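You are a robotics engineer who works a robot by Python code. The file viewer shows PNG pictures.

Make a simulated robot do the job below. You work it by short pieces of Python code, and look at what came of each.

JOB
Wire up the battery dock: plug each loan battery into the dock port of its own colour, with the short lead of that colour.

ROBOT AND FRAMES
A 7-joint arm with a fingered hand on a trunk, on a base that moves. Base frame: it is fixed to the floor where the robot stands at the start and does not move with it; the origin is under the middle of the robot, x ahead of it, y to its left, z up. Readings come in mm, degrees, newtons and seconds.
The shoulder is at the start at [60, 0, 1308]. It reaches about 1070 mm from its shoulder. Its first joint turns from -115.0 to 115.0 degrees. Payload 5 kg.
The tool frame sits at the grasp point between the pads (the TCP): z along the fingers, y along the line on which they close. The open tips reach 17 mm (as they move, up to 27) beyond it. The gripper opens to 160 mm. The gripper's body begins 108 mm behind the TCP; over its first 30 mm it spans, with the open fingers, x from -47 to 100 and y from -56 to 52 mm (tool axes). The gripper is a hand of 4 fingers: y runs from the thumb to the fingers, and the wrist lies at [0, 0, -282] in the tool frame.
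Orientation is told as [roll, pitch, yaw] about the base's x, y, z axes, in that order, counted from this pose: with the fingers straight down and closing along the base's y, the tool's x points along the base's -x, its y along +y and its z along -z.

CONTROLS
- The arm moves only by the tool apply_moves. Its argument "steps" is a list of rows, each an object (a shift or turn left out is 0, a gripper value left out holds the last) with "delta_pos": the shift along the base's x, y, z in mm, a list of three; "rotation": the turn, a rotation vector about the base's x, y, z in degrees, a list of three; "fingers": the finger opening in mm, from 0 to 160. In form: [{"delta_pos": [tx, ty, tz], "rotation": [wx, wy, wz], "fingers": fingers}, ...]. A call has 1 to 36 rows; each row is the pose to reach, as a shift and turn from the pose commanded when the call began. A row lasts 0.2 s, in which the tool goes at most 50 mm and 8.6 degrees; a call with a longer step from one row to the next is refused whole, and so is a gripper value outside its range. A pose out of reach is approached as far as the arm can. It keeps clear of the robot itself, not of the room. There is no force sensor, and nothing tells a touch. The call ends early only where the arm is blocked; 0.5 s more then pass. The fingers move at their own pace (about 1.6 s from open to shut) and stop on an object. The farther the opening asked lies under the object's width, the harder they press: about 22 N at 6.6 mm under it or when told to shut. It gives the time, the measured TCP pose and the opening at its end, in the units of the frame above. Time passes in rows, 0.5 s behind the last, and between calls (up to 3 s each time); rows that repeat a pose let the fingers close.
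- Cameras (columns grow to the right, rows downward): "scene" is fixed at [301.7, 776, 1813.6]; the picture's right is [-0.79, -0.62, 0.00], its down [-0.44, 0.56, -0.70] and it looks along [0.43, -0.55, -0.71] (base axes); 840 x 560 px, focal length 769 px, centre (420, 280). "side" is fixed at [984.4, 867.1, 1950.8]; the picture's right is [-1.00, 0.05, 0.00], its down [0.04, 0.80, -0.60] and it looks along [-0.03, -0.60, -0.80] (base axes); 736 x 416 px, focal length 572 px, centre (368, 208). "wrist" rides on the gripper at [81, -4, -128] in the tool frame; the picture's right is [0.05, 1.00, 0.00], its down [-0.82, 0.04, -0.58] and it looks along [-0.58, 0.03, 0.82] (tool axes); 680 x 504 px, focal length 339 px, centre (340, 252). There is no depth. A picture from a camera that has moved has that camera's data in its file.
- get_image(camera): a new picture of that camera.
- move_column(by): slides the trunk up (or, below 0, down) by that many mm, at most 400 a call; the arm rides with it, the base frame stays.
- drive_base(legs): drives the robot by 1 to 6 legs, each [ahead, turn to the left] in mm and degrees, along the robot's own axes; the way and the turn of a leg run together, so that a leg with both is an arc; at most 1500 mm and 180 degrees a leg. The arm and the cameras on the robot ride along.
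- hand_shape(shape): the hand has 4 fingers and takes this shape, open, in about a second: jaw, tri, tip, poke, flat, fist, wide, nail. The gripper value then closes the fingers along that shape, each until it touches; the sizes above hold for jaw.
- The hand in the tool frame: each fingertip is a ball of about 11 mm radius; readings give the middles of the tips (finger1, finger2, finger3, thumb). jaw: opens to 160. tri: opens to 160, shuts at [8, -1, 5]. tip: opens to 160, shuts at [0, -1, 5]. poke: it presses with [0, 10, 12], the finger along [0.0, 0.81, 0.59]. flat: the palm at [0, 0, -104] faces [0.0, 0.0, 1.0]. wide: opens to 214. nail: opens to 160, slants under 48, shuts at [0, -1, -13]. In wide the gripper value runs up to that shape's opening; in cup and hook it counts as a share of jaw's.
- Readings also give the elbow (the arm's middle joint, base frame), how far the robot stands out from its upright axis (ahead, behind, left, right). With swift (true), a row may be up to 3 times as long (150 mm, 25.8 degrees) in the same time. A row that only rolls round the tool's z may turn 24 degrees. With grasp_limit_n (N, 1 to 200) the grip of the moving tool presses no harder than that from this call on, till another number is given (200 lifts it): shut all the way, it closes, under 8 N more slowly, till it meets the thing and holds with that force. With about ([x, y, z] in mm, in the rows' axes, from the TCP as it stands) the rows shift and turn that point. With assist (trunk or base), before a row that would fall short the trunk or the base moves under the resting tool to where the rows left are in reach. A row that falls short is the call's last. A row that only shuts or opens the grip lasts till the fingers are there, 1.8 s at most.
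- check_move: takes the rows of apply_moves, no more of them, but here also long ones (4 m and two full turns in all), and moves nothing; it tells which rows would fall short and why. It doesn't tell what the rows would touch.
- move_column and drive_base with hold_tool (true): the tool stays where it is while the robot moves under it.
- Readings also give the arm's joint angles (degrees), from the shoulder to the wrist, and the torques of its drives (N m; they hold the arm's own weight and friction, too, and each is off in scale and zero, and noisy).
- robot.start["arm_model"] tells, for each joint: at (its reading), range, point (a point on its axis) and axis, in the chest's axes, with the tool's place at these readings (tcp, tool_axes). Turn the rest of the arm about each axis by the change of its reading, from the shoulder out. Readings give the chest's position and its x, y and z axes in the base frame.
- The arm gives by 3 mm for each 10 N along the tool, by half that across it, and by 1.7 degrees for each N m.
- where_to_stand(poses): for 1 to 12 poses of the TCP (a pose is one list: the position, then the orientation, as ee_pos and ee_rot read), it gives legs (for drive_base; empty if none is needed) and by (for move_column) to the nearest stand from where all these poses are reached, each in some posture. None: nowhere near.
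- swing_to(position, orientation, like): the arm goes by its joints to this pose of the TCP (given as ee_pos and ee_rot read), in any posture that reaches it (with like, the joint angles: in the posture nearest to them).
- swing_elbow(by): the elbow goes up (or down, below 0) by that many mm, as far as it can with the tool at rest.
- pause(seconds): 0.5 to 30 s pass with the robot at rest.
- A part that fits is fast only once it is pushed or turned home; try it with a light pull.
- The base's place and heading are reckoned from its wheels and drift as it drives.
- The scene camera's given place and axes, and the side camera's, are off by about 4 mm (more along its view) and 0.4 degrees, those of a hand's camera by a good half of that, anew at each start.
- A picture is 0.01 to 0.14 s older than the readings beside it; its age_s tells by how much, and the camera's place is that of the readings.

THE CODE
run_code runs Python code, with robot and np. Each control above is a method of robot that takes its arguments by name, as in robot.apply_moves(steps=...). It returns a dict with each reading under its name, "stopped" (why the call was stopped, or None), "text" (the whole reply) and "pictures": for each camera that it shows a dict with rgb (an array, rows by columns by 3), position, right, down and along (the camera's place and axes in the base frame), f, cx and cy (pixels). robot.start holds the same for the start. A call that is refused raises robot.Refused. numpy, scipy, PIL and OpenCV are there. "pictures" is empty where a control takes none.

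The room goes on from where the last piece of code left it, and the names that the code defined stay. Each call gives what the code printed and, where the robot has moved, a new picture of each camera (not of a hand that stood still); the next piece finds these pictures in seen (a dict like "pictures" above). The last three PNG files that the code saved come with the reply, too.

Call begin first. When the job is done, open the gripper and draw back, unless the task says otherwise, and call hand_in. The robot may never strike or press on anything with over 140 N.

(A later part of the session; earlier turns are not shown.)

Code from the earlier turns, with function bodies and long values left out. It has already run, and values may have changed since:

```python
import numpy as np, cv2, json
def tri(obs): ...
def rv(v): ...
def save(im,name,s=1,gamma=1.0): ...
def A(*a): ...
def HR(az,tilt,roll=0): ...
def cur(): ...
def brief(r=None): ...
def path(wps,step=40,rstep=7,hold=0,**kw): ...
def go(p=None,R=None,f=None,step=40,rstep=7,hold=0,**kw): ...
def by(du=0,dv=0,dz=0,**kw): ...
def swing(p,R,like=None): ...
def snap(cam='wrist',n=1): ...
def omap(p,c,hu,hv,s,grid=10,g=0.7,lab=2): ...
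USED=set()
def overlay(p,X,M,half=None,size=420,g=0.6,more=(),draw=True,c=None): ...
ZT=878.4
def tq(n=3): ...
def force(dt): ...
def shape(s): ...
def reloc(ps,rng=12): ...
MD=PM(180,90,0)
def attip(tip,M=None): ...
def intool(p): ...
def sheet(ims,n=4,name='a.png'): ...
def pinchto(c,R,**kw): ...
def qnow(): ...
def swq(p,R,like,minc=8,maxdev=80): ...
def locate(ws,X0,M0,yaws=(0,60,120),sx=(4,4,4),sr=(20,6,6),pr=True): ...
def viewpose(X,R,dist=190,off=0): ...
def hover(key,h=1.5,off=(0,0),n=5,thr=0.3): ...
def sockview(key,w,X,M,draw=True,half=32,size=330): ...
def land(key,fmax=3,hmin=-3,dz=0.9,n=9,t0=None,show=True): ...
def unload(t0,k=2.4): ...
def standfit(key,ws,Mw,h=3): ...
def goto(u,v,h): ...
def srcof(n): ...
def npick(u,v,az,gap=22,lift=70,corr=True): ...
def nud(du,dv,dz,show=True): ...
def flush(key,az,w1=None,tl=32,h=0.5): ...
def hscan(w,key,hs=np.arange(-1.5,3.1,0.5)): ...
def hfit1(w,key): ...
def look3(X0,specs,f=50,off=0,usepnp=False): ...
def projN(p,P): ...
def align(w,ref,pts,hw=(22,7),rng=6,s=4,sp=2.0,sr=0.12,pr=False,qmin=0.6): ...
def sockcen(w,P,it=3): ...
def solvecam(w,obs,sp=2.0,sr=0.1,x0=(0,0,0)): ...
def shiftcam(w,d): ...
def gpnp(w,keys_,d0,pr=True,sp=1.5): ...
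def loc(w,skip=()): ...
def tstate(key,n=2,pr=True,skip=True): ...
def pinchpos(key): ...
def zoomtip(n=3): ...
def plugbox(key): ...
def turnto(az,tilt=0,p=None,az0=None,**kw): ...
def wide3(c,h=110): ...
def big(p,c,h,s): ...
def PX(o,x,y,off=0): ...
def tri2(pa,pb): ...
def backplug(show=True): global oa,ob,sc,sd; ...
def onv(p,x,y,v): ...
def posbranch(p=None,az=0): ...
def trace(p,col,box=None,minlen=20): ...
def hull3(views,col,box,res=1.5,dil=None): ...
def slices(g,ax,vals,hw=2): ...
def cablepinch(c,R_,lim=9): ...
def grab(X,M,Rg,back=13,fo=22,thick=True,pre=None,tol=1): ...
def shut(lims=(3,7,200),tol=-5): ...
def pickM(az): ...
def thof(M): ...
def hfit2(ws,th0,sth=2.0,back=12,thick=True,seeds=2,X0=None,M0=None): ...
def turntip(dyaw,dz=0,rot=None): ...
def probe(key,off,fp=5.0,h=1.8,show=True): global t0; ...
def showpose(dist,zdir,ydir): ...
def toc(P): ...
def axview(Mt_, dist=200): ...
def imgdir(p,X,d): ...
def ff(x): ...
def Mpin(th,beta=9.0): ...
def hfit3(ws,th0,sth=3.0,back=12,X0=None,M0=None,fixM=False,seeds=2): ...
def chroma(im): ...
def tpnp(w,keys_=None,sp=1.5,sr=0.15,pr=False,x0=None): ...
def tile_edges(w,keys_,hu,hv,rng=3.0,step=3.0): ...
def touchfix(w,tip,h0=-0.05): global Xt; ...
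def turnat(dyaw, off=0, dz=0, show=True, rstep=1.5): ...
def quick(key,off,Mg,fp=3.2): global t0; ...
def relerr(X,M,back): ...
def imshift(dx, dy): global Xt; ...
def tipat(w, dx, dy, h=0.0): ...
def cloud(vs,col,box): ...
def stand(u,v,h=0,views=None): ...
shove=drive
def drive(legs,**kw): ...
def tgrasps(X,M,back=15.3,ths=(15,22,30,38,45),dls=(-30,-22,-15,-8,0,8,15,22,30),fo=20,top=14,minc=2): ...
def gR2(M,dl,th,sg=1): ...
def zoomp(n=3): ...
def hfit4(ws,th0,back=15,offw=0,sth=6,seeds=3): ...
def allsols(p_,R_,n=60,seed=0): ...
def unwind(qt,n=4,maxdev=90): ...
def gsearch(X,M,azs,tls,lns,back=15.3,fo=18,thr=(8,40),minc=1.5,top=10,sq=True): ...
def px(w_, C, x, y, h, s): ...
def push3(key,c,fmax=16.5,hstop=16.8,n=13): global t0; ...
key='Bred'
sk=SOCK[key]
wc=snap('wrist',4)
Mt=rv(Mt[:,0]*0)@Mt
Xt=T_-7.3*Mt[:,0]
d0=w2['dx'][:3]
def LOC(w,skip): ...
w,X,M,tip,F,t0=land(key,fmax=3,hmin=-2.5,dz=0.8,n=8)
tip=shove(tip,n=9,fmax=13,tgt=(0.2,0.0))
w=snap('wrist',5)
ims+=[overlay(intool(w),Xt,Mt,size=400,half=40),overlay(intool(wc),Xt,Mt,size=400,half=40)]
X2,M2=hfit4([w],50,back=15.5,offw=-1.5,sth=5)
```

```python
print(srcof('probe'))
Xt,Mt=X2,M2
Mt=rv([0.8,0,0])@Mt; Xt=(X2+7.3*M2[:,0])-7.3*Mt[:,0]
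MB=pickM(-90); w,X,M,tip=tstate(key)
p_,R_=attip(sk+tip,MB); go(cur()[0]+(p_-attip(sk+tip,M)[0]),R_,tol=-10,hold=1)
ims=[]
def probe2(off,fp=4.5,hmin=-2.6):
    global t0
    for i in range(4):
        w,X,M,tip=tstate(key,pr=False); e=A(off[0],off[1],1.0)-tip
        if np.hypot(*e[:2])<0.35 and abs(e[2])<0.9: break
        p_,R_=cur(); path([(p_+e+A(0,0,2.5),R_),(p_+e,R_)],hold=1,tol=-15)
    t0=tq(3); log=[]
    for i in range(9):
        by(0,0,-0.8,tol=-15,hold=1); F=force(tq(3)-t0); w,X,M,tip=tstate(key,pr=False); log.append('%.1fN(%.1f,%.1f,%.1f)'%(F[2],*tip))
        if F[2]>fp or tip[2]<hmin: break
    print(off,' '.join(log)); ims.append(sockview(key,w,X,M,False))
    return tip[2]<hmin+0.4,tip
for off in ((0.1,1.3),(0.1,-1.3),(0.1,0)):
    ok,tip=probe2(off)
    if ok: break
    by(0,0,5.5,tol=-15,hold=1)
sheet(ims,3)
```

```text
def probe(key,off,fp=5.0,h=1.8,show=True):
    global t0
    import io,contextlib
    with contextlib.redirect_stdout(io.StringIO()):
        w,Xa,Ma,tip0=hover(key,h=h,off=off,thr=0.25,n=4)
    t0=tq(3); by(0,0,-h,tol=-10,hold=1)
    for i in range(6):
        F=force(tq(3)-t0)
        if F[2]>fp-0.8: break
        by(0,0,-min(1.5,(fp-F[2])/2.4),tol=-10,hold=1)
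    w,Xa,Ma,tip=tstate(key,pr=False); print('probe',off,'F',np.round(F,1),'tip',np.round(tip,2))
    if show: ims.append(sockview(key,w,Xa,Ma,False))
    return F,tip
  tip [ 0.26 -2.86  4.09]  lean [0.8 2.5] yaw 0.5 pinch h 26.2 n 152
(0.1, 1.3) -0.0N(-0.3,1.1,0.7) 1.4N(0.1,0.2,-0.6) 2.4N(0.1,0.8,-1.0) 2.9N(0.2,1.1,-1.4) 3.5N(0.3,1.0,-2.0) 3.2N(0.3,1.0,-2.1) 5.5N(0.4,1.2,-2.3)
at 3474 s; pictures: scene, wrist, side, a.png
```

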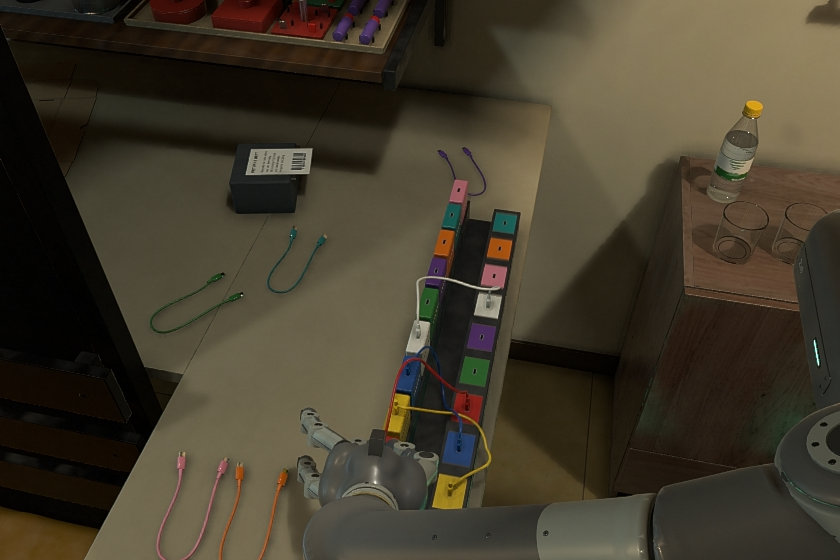

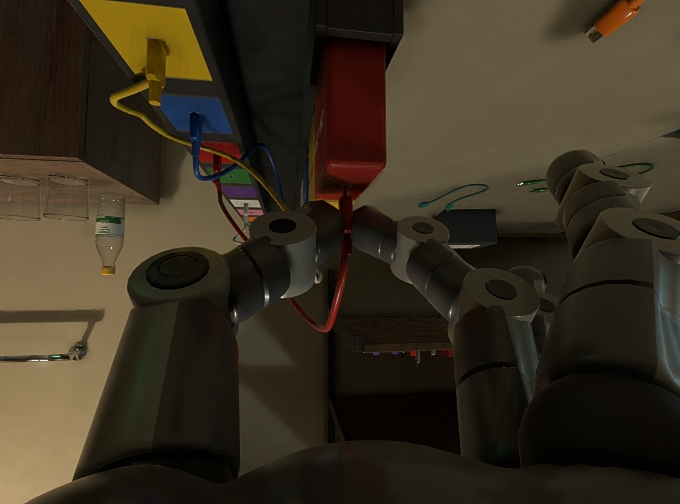

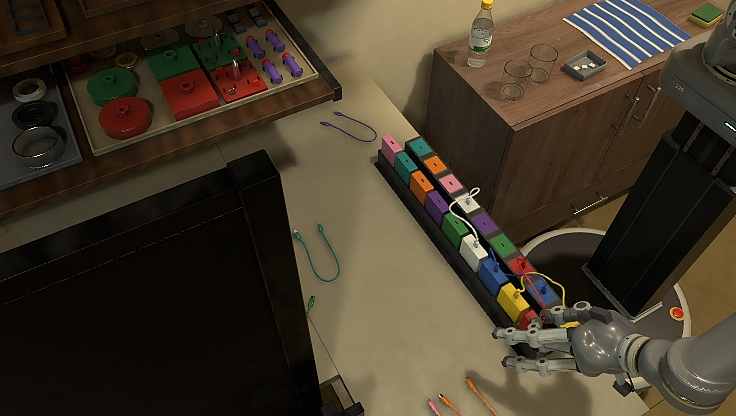

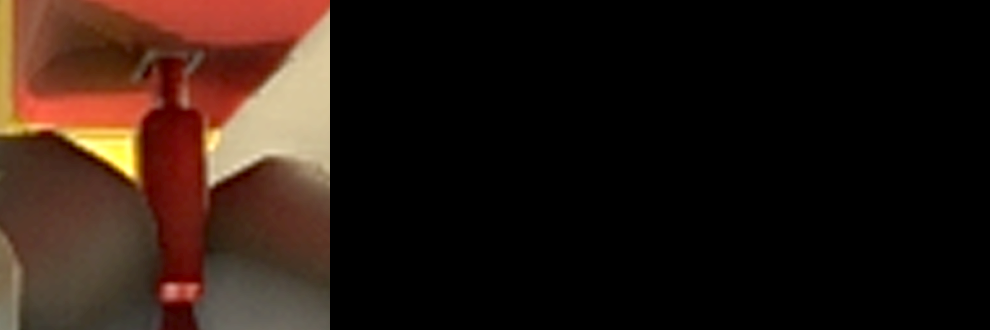

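```python
ims=[]
tip=shove(tip,n=4,fmax=10,tgt=(0.2,1.2))
sheet(ims,3)
```

```text
cmd -0.07 0.01 -1.0 F [-0.5 -0.1  7.3]  tip [ 0.52  0.81 -2.62]  lean [0.  0.4] yaw -0.0 pinch h 19.5 n 144
cmd -0.13 0.16 -1.0 F [-0.1 -0.2  8.4]  tip [ 0.18  1.44 -3.69]  lean [0. 0.] yaw 0.1 pinch h 18.5 n 143
cmd 0.01 -0.1 -1.0 F [-0.7 -0.4  9.6]  tip [ 0.53  0.65 -4.42]  lean [0.1 0.1] yaw 0.1 pinch h 17.7 n 142
cmd -0.13 0.22 -1.0 F [ 0.2 -0.3 10.1]  tip [ 0.15  0.99 -4.38]  lean [0. 0.] yaw 0.1 pinch h 17.8 n 143
at 3481 s; pictures: scene, wrist, side, a.png
```

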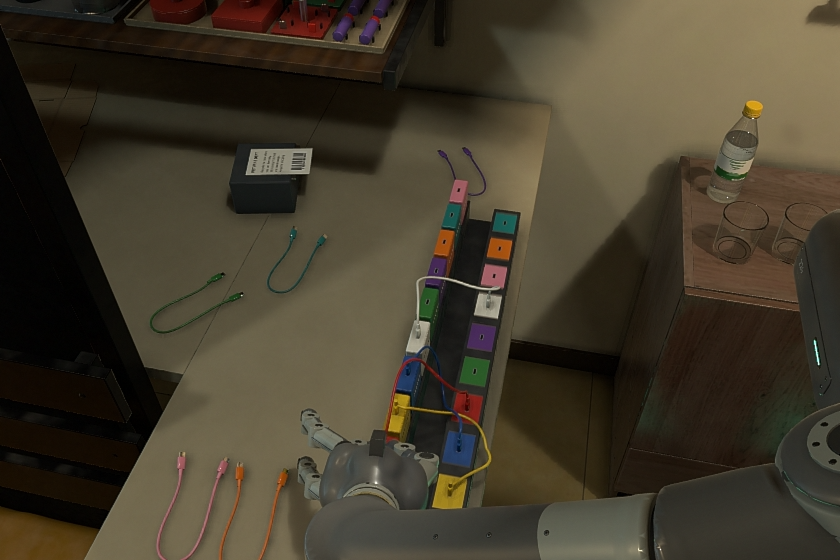

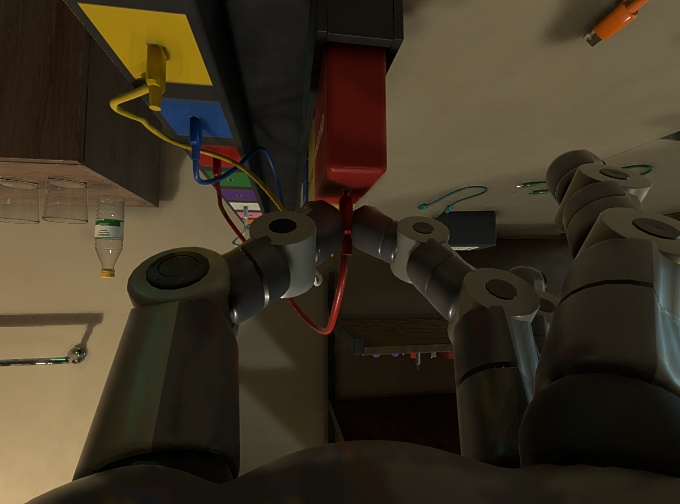

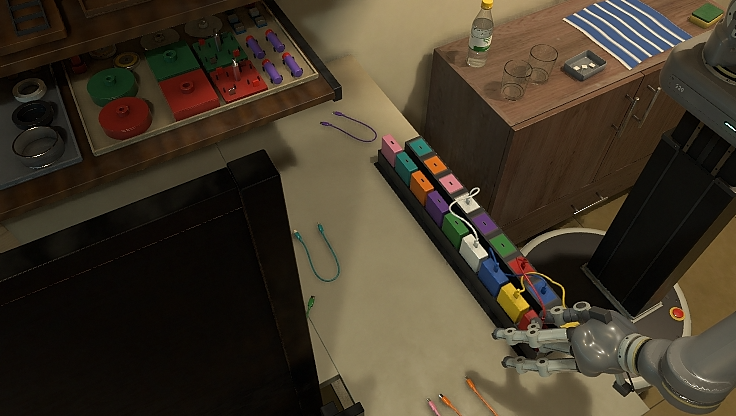

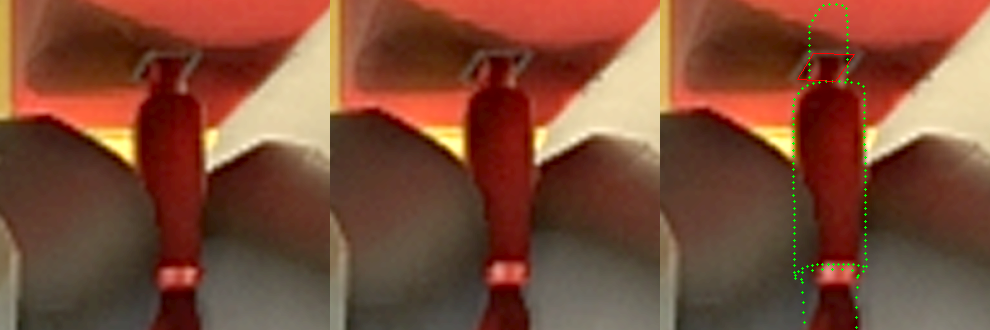

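```python
ims=[]
tip=shove(tip,n=2,fmax=12.5,tgt=(0.2,1.0)); ims=ims[-1:]
by(0,0,3,tol=-15); unload(t0); go(f=14,hold=3,tol=-15)
by(0,0,5,tol=-15)
pinchto(sk+A(0,0,25)-d0*A(0.5,0.5,1),HR(-90,22),f=14,tol=-15,hold=2)
w=tpnp(snap('wrist',3),x0=d0*0.5,sp=3,pr=True); w=tpnp(snap('wrist',3),x0=w['dx'][:3],sp=3,pr=True); d0=w['dx'][:3]
X1,M1=standfit(key,[w],MB,h=3); ims.append(overlay(w,X1,M1,size=330,half=35))
w1=push3(key,A(0.1,-0.5,23.4))
sheet(ims,3)
```

```text
cmd 0.02 0.01 -1.0 F [ 0.6 -0.6 11.6]  tip [-0.01  0.84 -5.15]  lean [0.  0.1] yaw 0.1 pinch h 17.0 n 143
cmd 0.09 0.06 -1.0 F [-0.3 -0.8 11.2]  tip [ 0.35  0.7  -6.84]  lean [0.1 0.1] yaw 0.1 pinch h 15.3 n 145
unloaded F [ 0.3 -0.8  1.4]
tpnp [ 3.52  2.59 -1.38  0.01  0.01 -0.07] 160 rms 0.11
tpnp [ 3.55  2.58 -1.42  0.01  0.02 -0.07] 160 rms 0.11
stand 0.55 X [0.1 0.7 3.5] lean [-1.2 10.4] yaw 9.0
pinch [-0.55  0.02 23.47]
shut [-0.4 -0.4 24.1] 0.0
 F [ 0.3 -0.7  3.6] pinch [ 0.  -0.5 23.7] 0.2
 F [-0.6 -0.8  7.2] pinch [ 0.2 -0.5 23.4] 0.3
 F [-1.  -0.8  9. ] pinch [ 0.4 -0.7 22.7] 0.2
 F [-0.5 -1.8 10.1] pinch [ 0.1 -0.3 21.7] 0.3
 F [-1.1 -1.7 11.8] pinch [ 0.4 -0.6 21.4] 0.3
 F [-0.3 -2.3 13.8] pinch [-0.  -0.6 21.3] 0.8
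 F [-1.2 -3.1 16.2] pinch [ 0.3 -0.7 21. ] 0.9
 F [-0.7 -3.6 17.3] pinch [-0.1 -0.5 20.9] 0.9
unloaded F [ 0.4 -0.9  1.2]
stand 0.56 X [0.1 0.2 0.9] lean [-3.1  6.1] yaw 7.9
at 3521 s; pictures: scene, wrist, side, a.png
```

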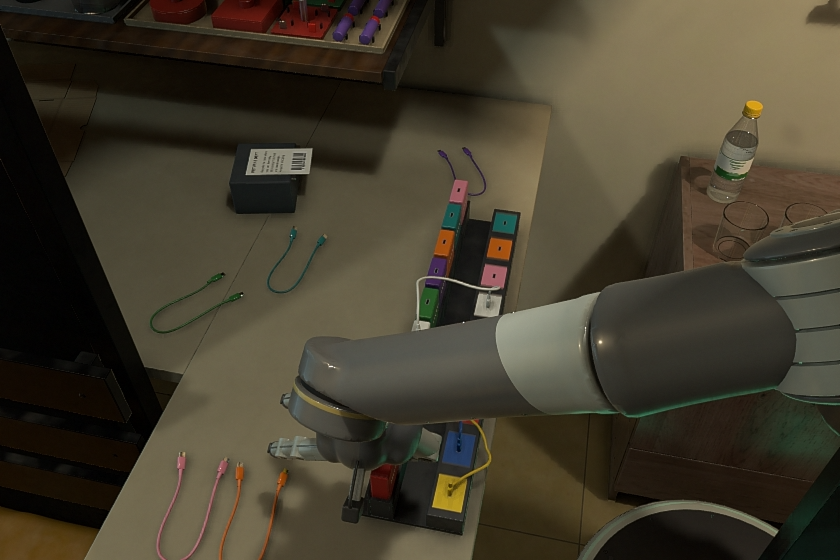

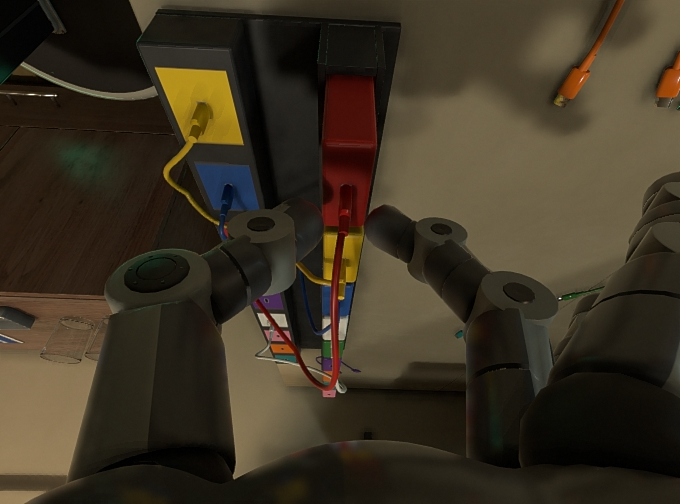

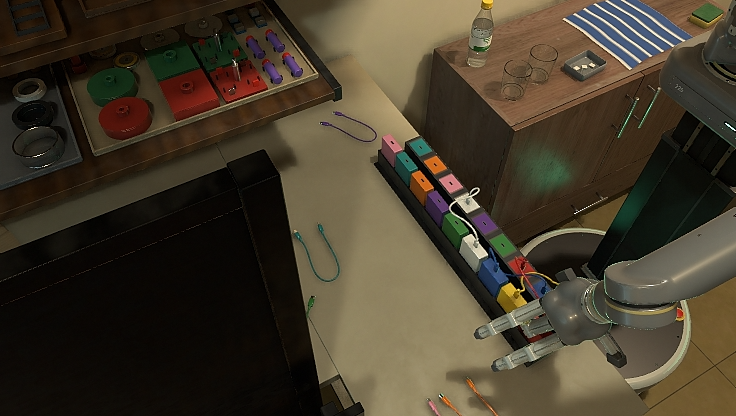

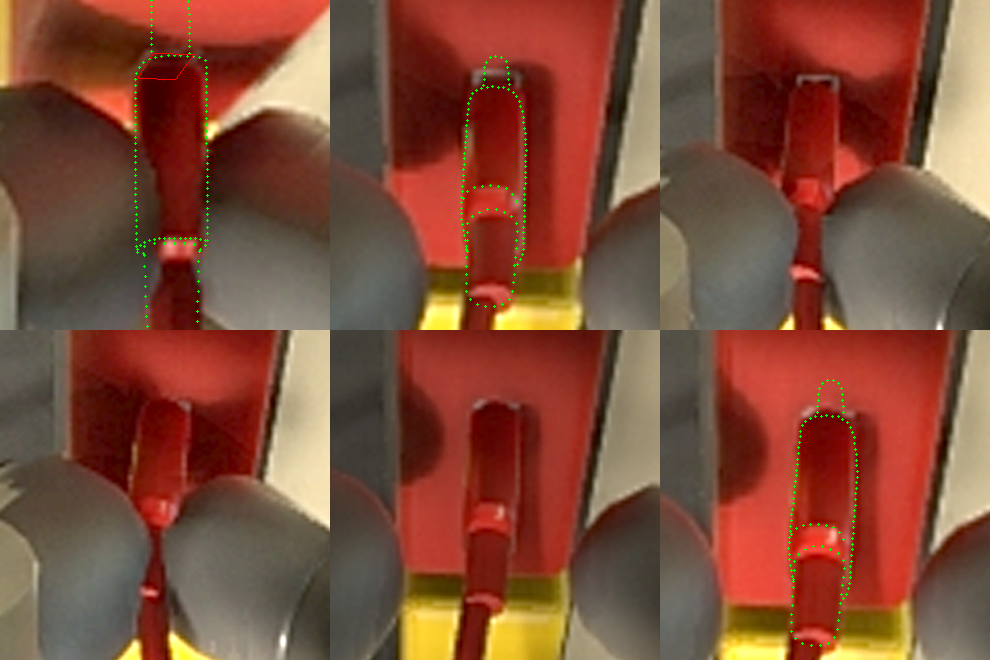

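```python
USED.add(key); plugbox(key); LOC=None
by(0,20,30,tol=-3); by(0,25,60); go(f=50)
go(A(720,60,1140),HR(-45,10)); go(A(680,-150,1150),HR(0,3)); 
go(A(640,-260,1160),HR(0,0),f=60); brief()
stand(365,-100,0,views=(A(770,-270,1130),A(745,-390,1090)))
go(A(900,-300,1100),HR(-20,0)); go(A(1080,-240,1010),HR(-30,0),hold=3); w=snap('wrist',3); brief()
save(omap(w,A(1140,-200,ZT+3),90,110,4),'a.png')
```

```text
t 3528.2 at [ 637.9 -260.3 1160.9] err [-2.1 -0.3  0.9] rerr [ 0.1 -0.1  0.3] gap 59.3 q [  -4   21  -31  120    3   49 -141] elb [ 400.  -92. 1708.] 
legs [[  0.  -5.]
 [199.   0.]
 [  0.   5.]]
base [371. -99.] -0.5 
(array([ 369.91, -100.43]), np.float64(-0.30019540373491194))
pnp [-0.2   0.02 -0.04 -0.   -0.04  0.  ] n 7 good 7 med 0.10
pnp [-0.01 -0.    0.01  0.   -0.    0.  ] n 9 good 8 med 0.03
reloc yaw -0.06 shift [-0.71  1.29  0.21]
base (array([369.53, -97.74]), np.float64(-0.3538588197297836))
t 3535.6 at [ 744.8 -389.9 1089.9] err [ 0.6 -1.1 -0.1] rerr [-0.1  0.   0. ] gap 59.5 q [  22   27  -23  125   10   36 -159] elb [ 617. -191. 1691.] 
t 3539.0 at [1079.8 -241.3 1011. ] err [-0.2 -1.3  1. ] rerr [0.  0.2 0.1] gap 59.5 q [  -4   61  -26   74   14   60 -106] elb [ 787.  -95. 1513.]
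at 3539 s; pictures: scene, wrist, side, a.png
```

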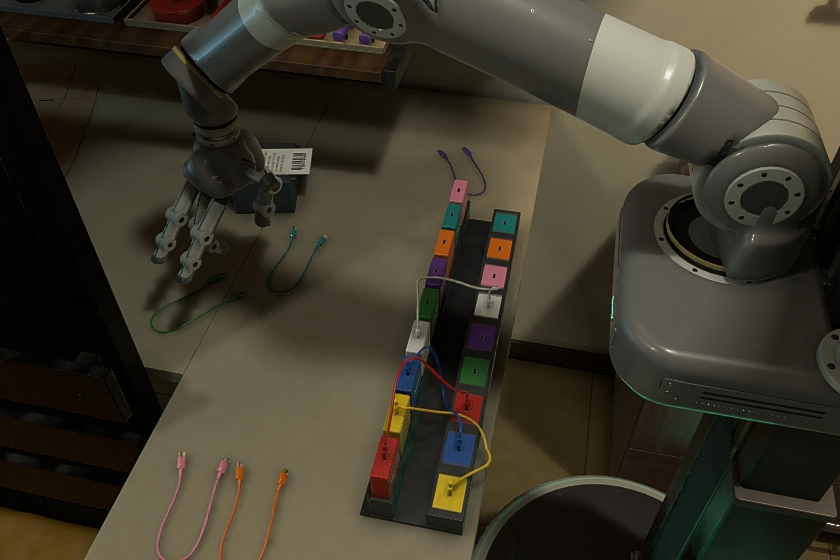

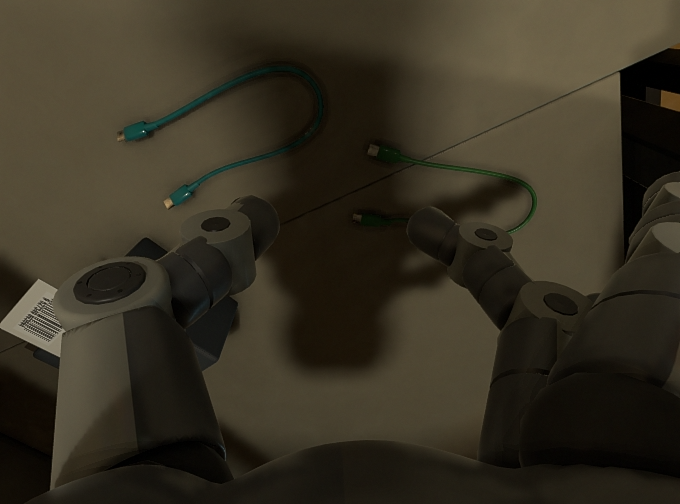

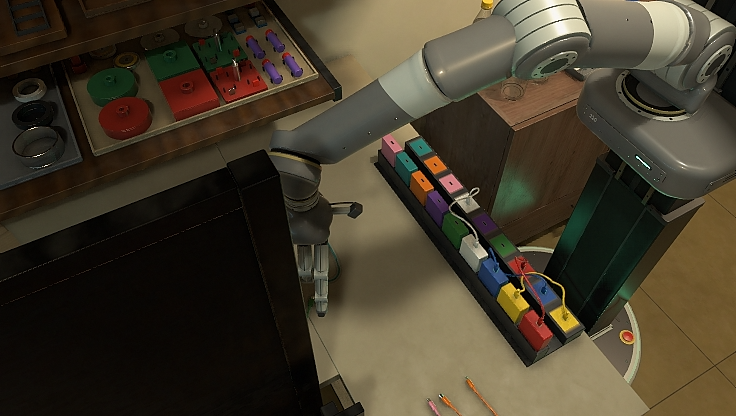

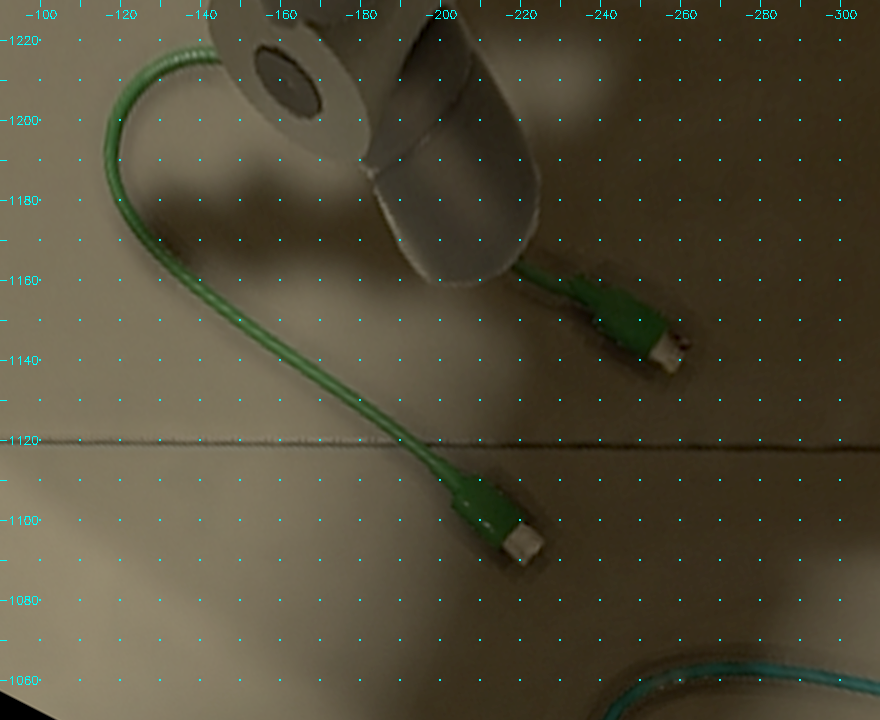

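```python
ims=[]
turnto(-131,0,p=(1090,-215,1000))
npick(1102,-211.5,-131,corr=False)
sheet(ims,2)
```

```text
every row is in reach
every row is in reach
down z -1.3 F [ 0.1 -0.2  2.1]
gap 4.0
gap 3.6
at 3559 s; pictures: scene, wrist, side, a.png
```

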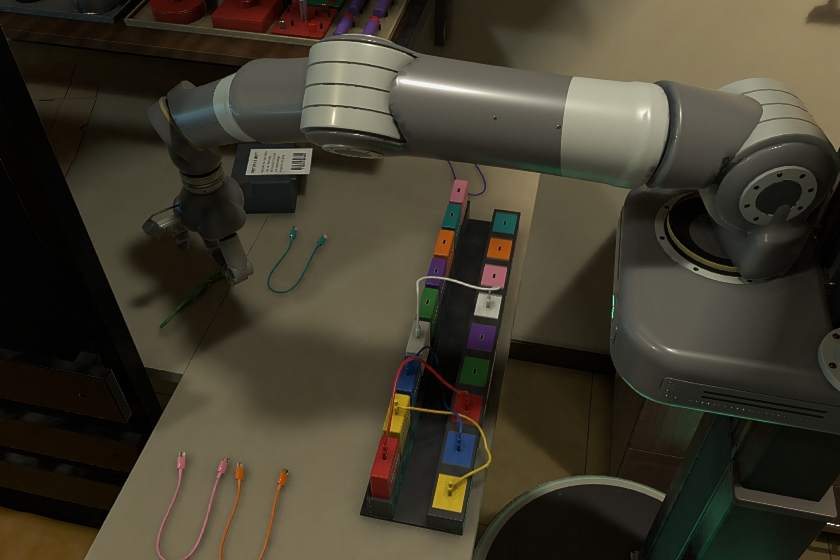

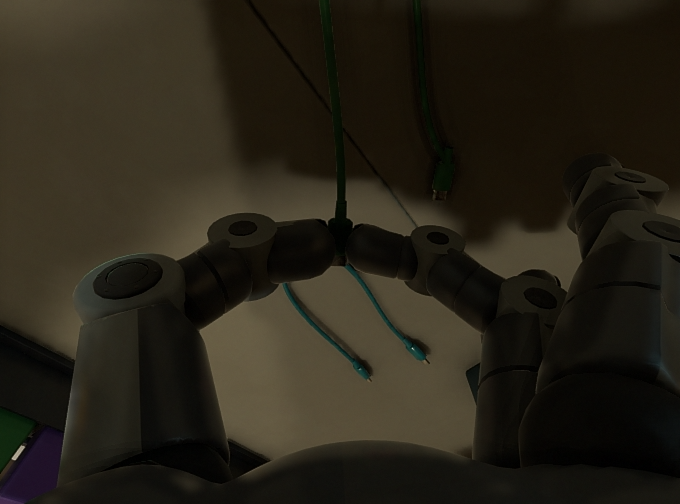

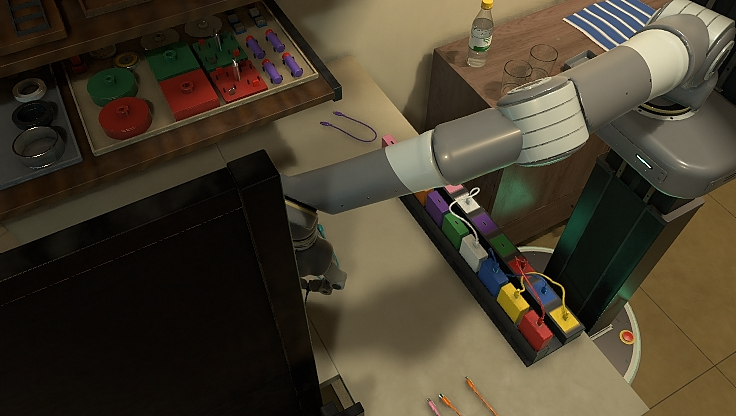

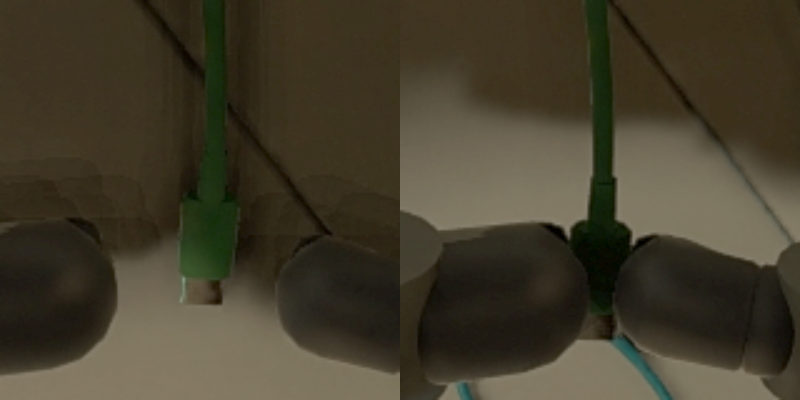

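```python
go(A(1085,-205,1060),HR(-125,0),step=25); go(A(1020,-195,1200),HR(-90,0),step=30); go(A(930,-240,1310),HR(-45,0),step=30); go(A(825,-380,1310),HR(0,0),step=30,hold=1); brief()
goto(170,-80,0)
def drape3(v,uend=836,zend=962):
    go(A(605,v,1250),HR(0,0),step=25,hold=5)
    go(A(605,v,1090),HR(0,0),step=25,hold=3); wa=snap('wrist',3)
    go(A(650,v,1055),HR(0,0),step=15,hold=3); wb=snap('wrist',3)
    try: reloc([wa,wb]); swing(*cur(),like=qnow())
    except Exception as e: print('reloc',e)
    go(A(760,v,1030),HR(0,0),step=15); go(A(825,v,1010),HR(0,0),step=12); go(A(uend,v,990),HR(0,0),step=10,hold=2); brief()
drape3(-378)
```

```text
t 3566.3 at [ 825.1 -380.6 1309.1] err [ 0.1 -0.6 -0.9] rerr [ 0.   0.  -0.1] gap 3.6 q [  -1   15  -42  105  -11   76 -156] elb [ 557. -126. 1724.] 
legs [[   0.   -5.]
 [-201.    0.]
 [   0.    5.]]
base [161. -81.] -0.0 
(array([163.78, -80.5 ]), np.float64(-0.14621009899053836))
pnp [-0.08  0.06 -0.1  -0.01 -0.02 -0.  ] n 5 good 5 med 0.10
pnp [-0.14 -0.03 -0.09  0.01 -0.03 -0.  ] n 5 good 4 med 0.07
reloc yaw 0.08 shift [-0.37  1.06 -0.43]
t 3585.0 at [ 835.5 -379.2  989.5] err [-0.5 -1.2 -0.5] rerr [0.  0.  0.1] gap 3.8 q [  15   64  -20   69    7   59 -145] elb [ 570. -184. 1495.]
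at 3585 s; pictures: scene, wrist, side
```

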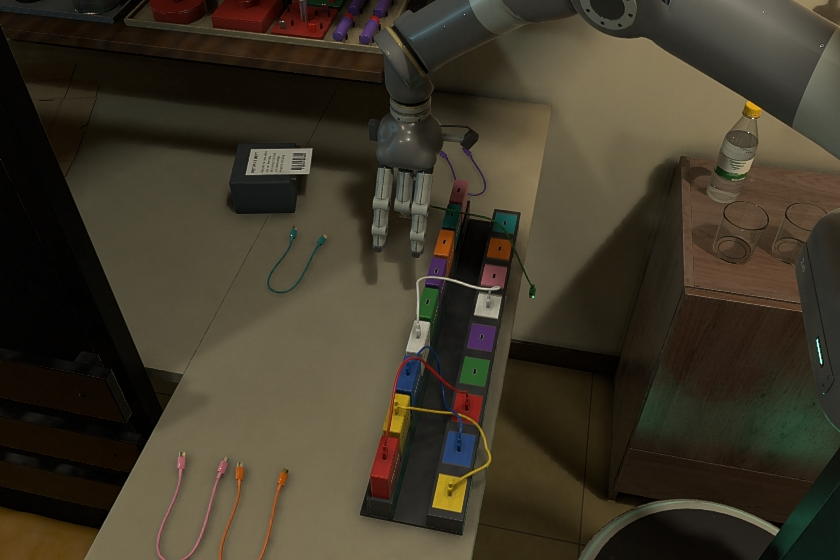

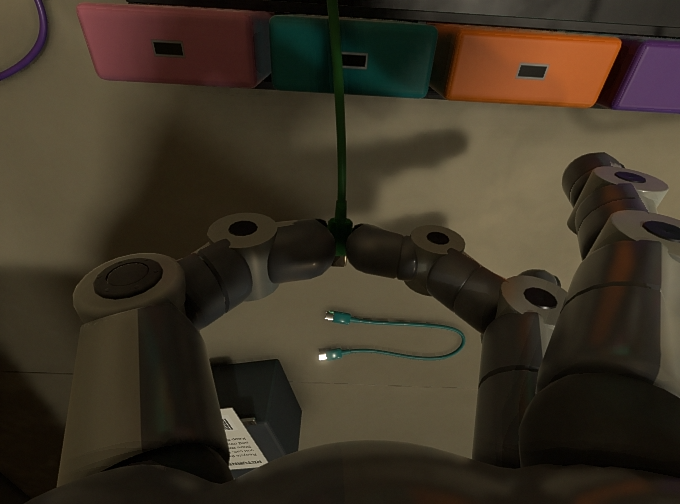

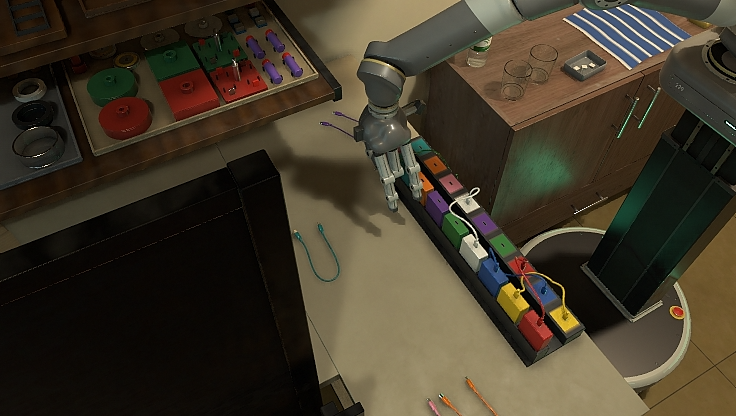

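```python
go(A(843,-378,980),HR(0,0),step=10); go(A(842,-378,957),HR(0,-8),step=8,hold=2)
go(f=25,hold=6,grasp_limit_n=200); go(f=45,hold=2); go(A(860,-378,1050),HR(0,0),step=15,hold=1); wback=snap('wrist',2)
go(A(800,-360,1090),HR(0,0)); shape('tip'); go(f=50)
go(A(640,-365,1080),HR(0,0)); go(A(560,-365,980),HR(0,8),hold=3); wa=snap('wrist',2); s0=snap('scene',2); brief()
```

```text
t 3600.8 at [ 561.4 -364.3  980.8] err [1.4 0.7 0.8] rerr [0.2 0.1 0.1] gap 49.9 q [  48   40    4  126   15   11 -154] elb [ 411. -285. 1628.]
at 3601 s; pictures: scene, wrist, side
```

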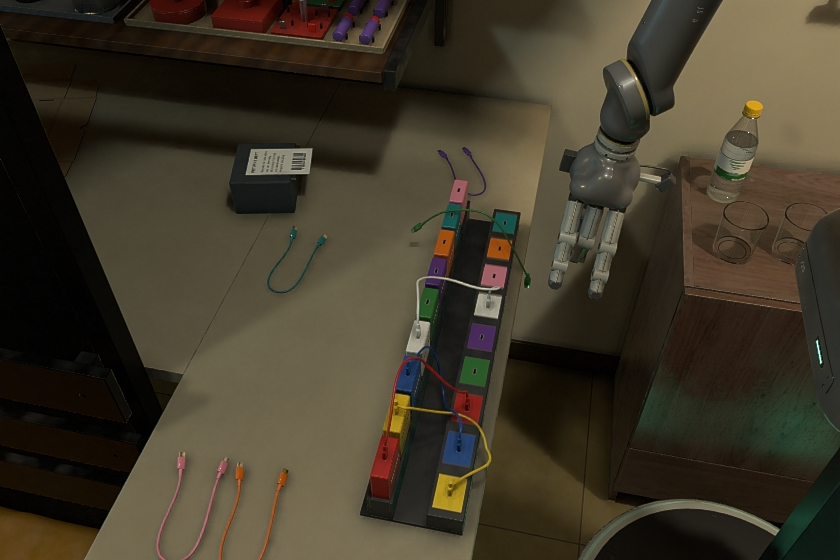

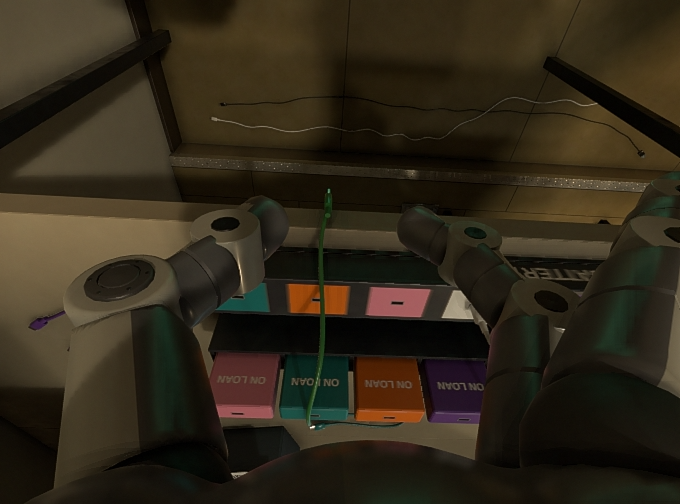

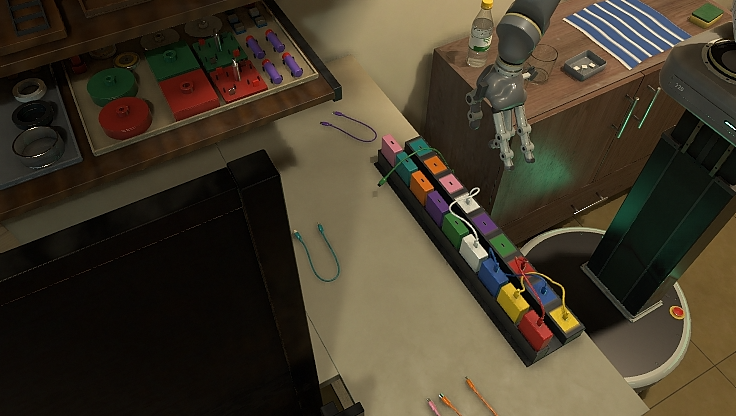

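```python
C,rs=tri([(wa,328,203),(s0,528,281)]); print(C,rs)
ws=look3(C,[(-25,18,225),(10,18,215),(50,18,215)],f=50,usepnp=False); brief()
X,M,w2=locate(ws,C-A(0,0,8),MD,yaws=(0,60,90,120),sr=(20,10,10))
ims=[overlay(w_,X,M,size=330,half=28) for w_ in w2]
sheet(ims,3)
Rs=gsearch(X,M,range(-30,60,3),range(10,46,3),range(-16,17,4),thr=(17,26),top=5,minc=3,fo=18)
```

```text
[ 632.46 -375.24  853.28] [1.49, 1.49]
skip -25 18 (1.8, 'f3', 'bar')
t 3604.3 at [ 603.7 -412.6  896. ] err [ 0.3 -1.  -0.7] rerr [-0.2  0.1 -0.1] gap 49.9 q [  83   70   40  103  -54   34 -170] elb [ 291. -446. 1461.] 
locate s 0.60 X [ 630.5 -374.3  847.7] lean [ 0.9 -0.3] yaw -82.8 ray res [0.07, 0.07] alt yaw [' -82.8', ' -82.8']
at 3604 s; pictures: scene, wrist, side, a.png
```

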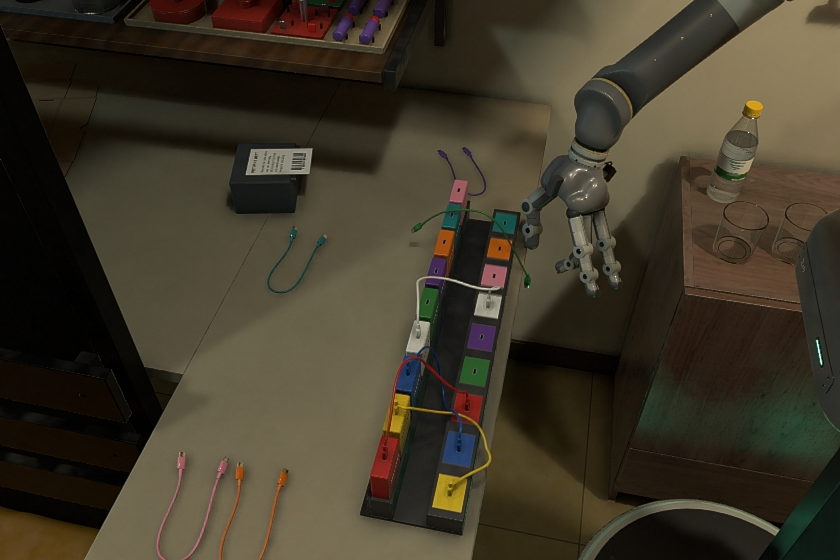

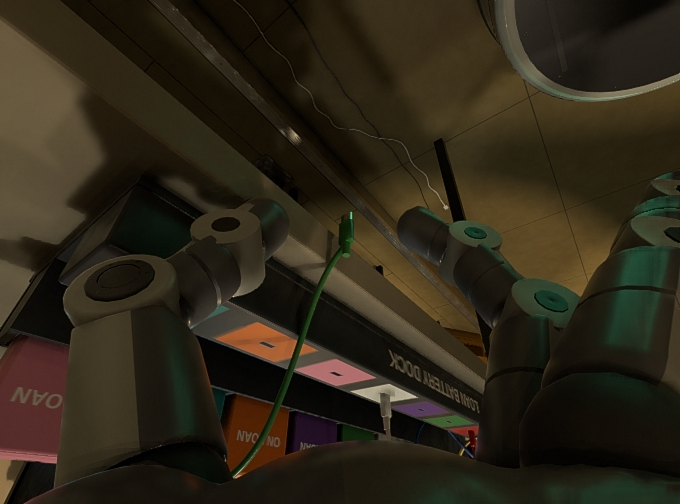

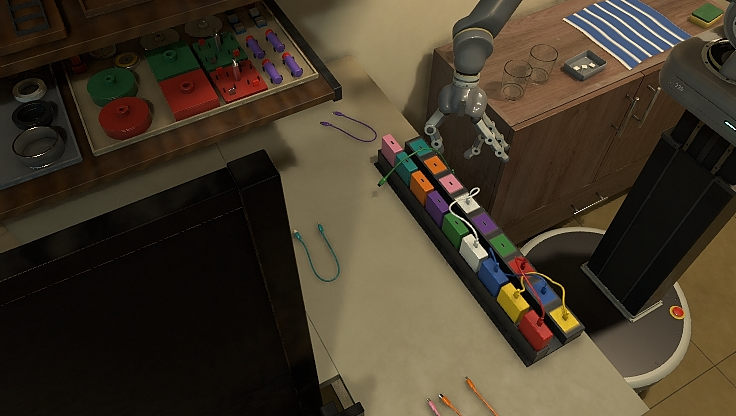

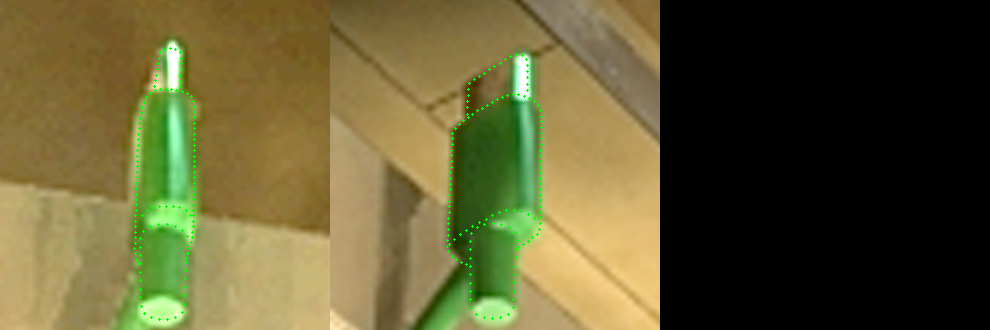

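```python
Rs=gsearch(X,M,range(-10,50,3),range(14,40,3),range(-16,17,4),thr=(15,27),top=5,minc=0.5,fo=16)
print(); Rs2=gsearch(X,M,range(-10,50,3),range(14,46,3),range(-16,17,4),thr=(27,38),top=5,minc=1.5,fo=16)
```

```text
0 az 2 tl 23 ln -12 th 24 side 3 roll -4 (0.7, 'th', 'table') (1.4, 'th', 'table') [  80.   71.   34.  108.  -39.   12. -129.] 0.0
1 az 2 tl 20 ln -12 th 21 side 3 roll -4 (0.9, 'th', 'table') (1.5, 'th', 'table') [  77.   70.   33.  107.  -39.   15. -127.] 0.0
2 az 2 tl 17 ln -12 th 18 side 4 roll -4 (1.1, 'th', 'table') (1.6, 'th', 'table') [  75.   69.   31.  106.  -40.   18. -125.] 0.0
3 az 2 tl 14 ln -12 th 15 side 4 roll -4 (1.2, 'th', 'table') (1.7, 'th', 'table') [  72.   68.   30.  104.  -40.   21. -124.] 0.0
4 az -1 tl 23 ln -12 th 24 side 3 roll -7 (1.8, 'th', 'table') (2.1, 'th', 'table') [  79.   70.   32.  109.  -37.    9. -125.] 0.0

0 az -1 tl 26 ln -12 th 27 side 3 roll -6 (1.6, 'th', 'table') (2.0, 'th', 'table') [  82.   71.   34.  110.  -37.    6. -127.] 0.0
1 az -1 tl 29 ln -8 th 30 side -0 roll -8 (1.6, 'thnail', 'table') (1.4, 'f3s', 'table') [  79.   69.   29.  114.  -35.   -5. -123.] 0.0
2 az -4 tl 29 ln -12 th 30 side 3 roll -9 (1.8, 'thnail', 'table') (1.8, 'f3s', 'bar') [  84.   72.   33.  112.  -35.    0. -126.] 0.0
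3 az -4 tl 26 ln -16 th 28 side 7 roll -8 (2.0, 'thnail', 'table') (2.3, 'thnail', 'table') [  85.   74.   37.  108.  -36.   11. -131.] 0.0
at 3604 s; pictures: none, as the robot has not moved
```

```python
ims=[]
Rg=HR(2,20)@rv([-12,0,0]); cg=X-M[:,0]*15.2
go(viewpose(C,HR(15,18),225),HR(15,18),f=30)
pinchto(cg+A(-40,0,8),Rg,f=16,tol=1); pinchto(cg+A(-18,0,0),Rg,tol=0,hold=2); t0=tq(3)
e,w,Xn=relerr(X,M,15.2)
pinchto(cg+A(0,e[1],0),Rg,step=6,hold=3,tol=-2); print('F',force(tq(3)-t0))
e,w,Xn=relerr(X,M,15.2)
if np.linalg.norm(e)>0.8: by(*e,hold=2,tol=-3); e,w,Xn=relerr(X,M,15.2); print('F',force(tq(3)-t0))
ims.append(overlay(w,Xn,M,size=360,half=45)); brief()
sheet(ims,2)
```

```text
rel err [17.7 -0.4  0.1]
F [-6.17  0.53 -1.35]
rel err [ 3.4  0.6 -0.4]
rel err [ 2.9  0.3 -0. ]
F [-12.71  -0.23   0.37]
t 3613.2 at [ 626.9 -375.   867.7] err [-5.6 -0.3  0.2] rerr [-0.   0.3 -0.6] gap 14.7 q [  79   71   34  107  -48   16 -119] elb [ 316. -446. 1458.]
at 3613 s; pictures: scene, wrist, side, a.png
```

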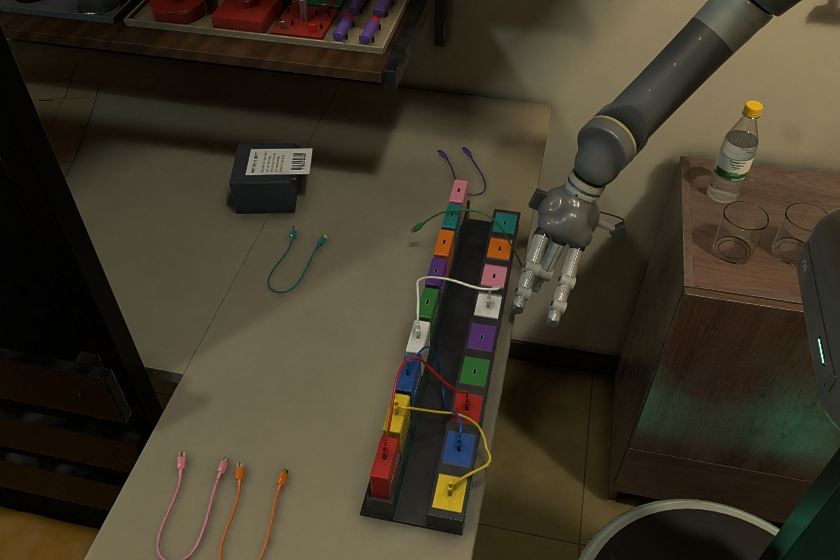

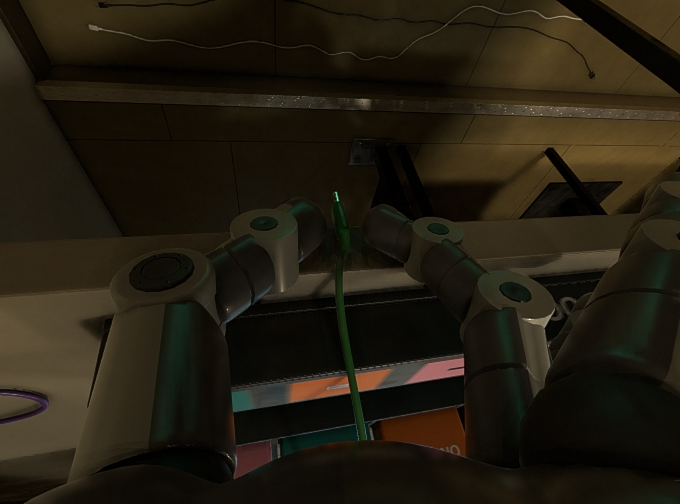

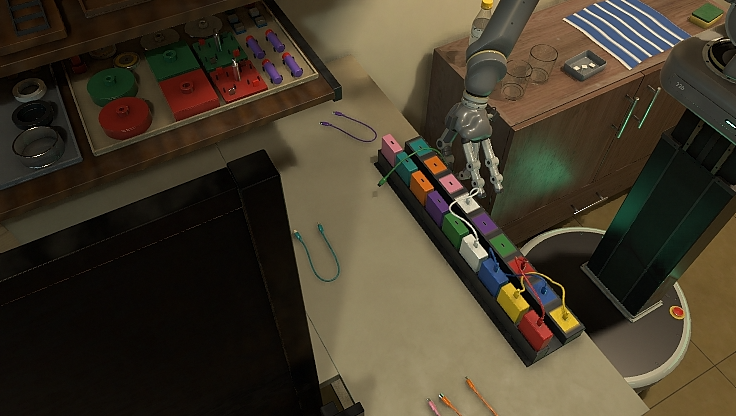

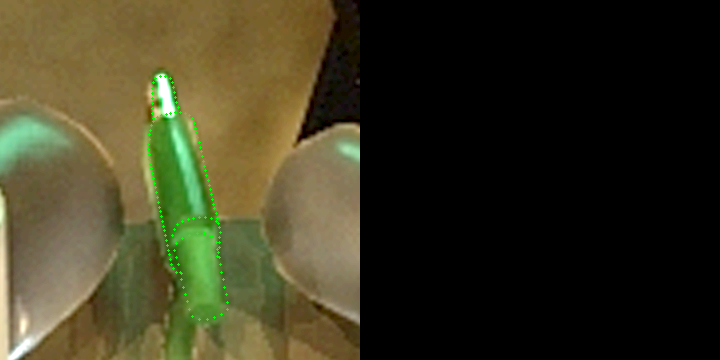

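```python
by(-25,0,0,step=12,tol=-10); go(A(590,-375,930),HR(2,15),f=50); go(A(620,-370,1060),HR(0,5)); brief()
turnto(-100,5,p=(760,-350,1080)); brief()
swq(A(830,-350,1060),HR(-100,10),[15,60,-15,75,0,60,-30],maxdev=150)
Cb=A(835,-378,935)
wsb=look3(Cb,[(-100,12,235),(-140,10,225),(-178,5,225)],f=50,usepnp=False)
ims=[big(w_,Cb,36,5)[0] for w_ in wsb]
sheet(ims,3)
```

```text
t 3616.7 at [ 621.  -368.8 1057.8] err [ 1.   1.2 -2.2] rerr [ 0.2 -0.1 -0.1] gap 48.4 q [  64   37   30  118  -40   33 -110] elb [ 357. -306. 1648.] 
every row is in reach
t 3620.2 at [ 758.8 -350.5 1078.7] err [-1.2 -0.5 -1.3] rerr [ 0.1  0.3 -0.2] gap 48.4 q [ 26  43   2  93 -23  51 -21] elb [ 487. -207. 1616.] 
path: hand (59.2, 'f3', 'shelf', np.float64(0.38)) arm (114.4, 18, 'shelf') dev 8
t 3621.8 at [ 830.1 -351.  1059.2] err [ 0.1 -1.  -0.8] rerr [0.1 0.3 0.1] gap 48.4 q [  8  54 -18  78  -9  56 -29] elb [ 553. -143. 1556.]
at 3627 s; pictures: scene, wrist, side, a.png
```

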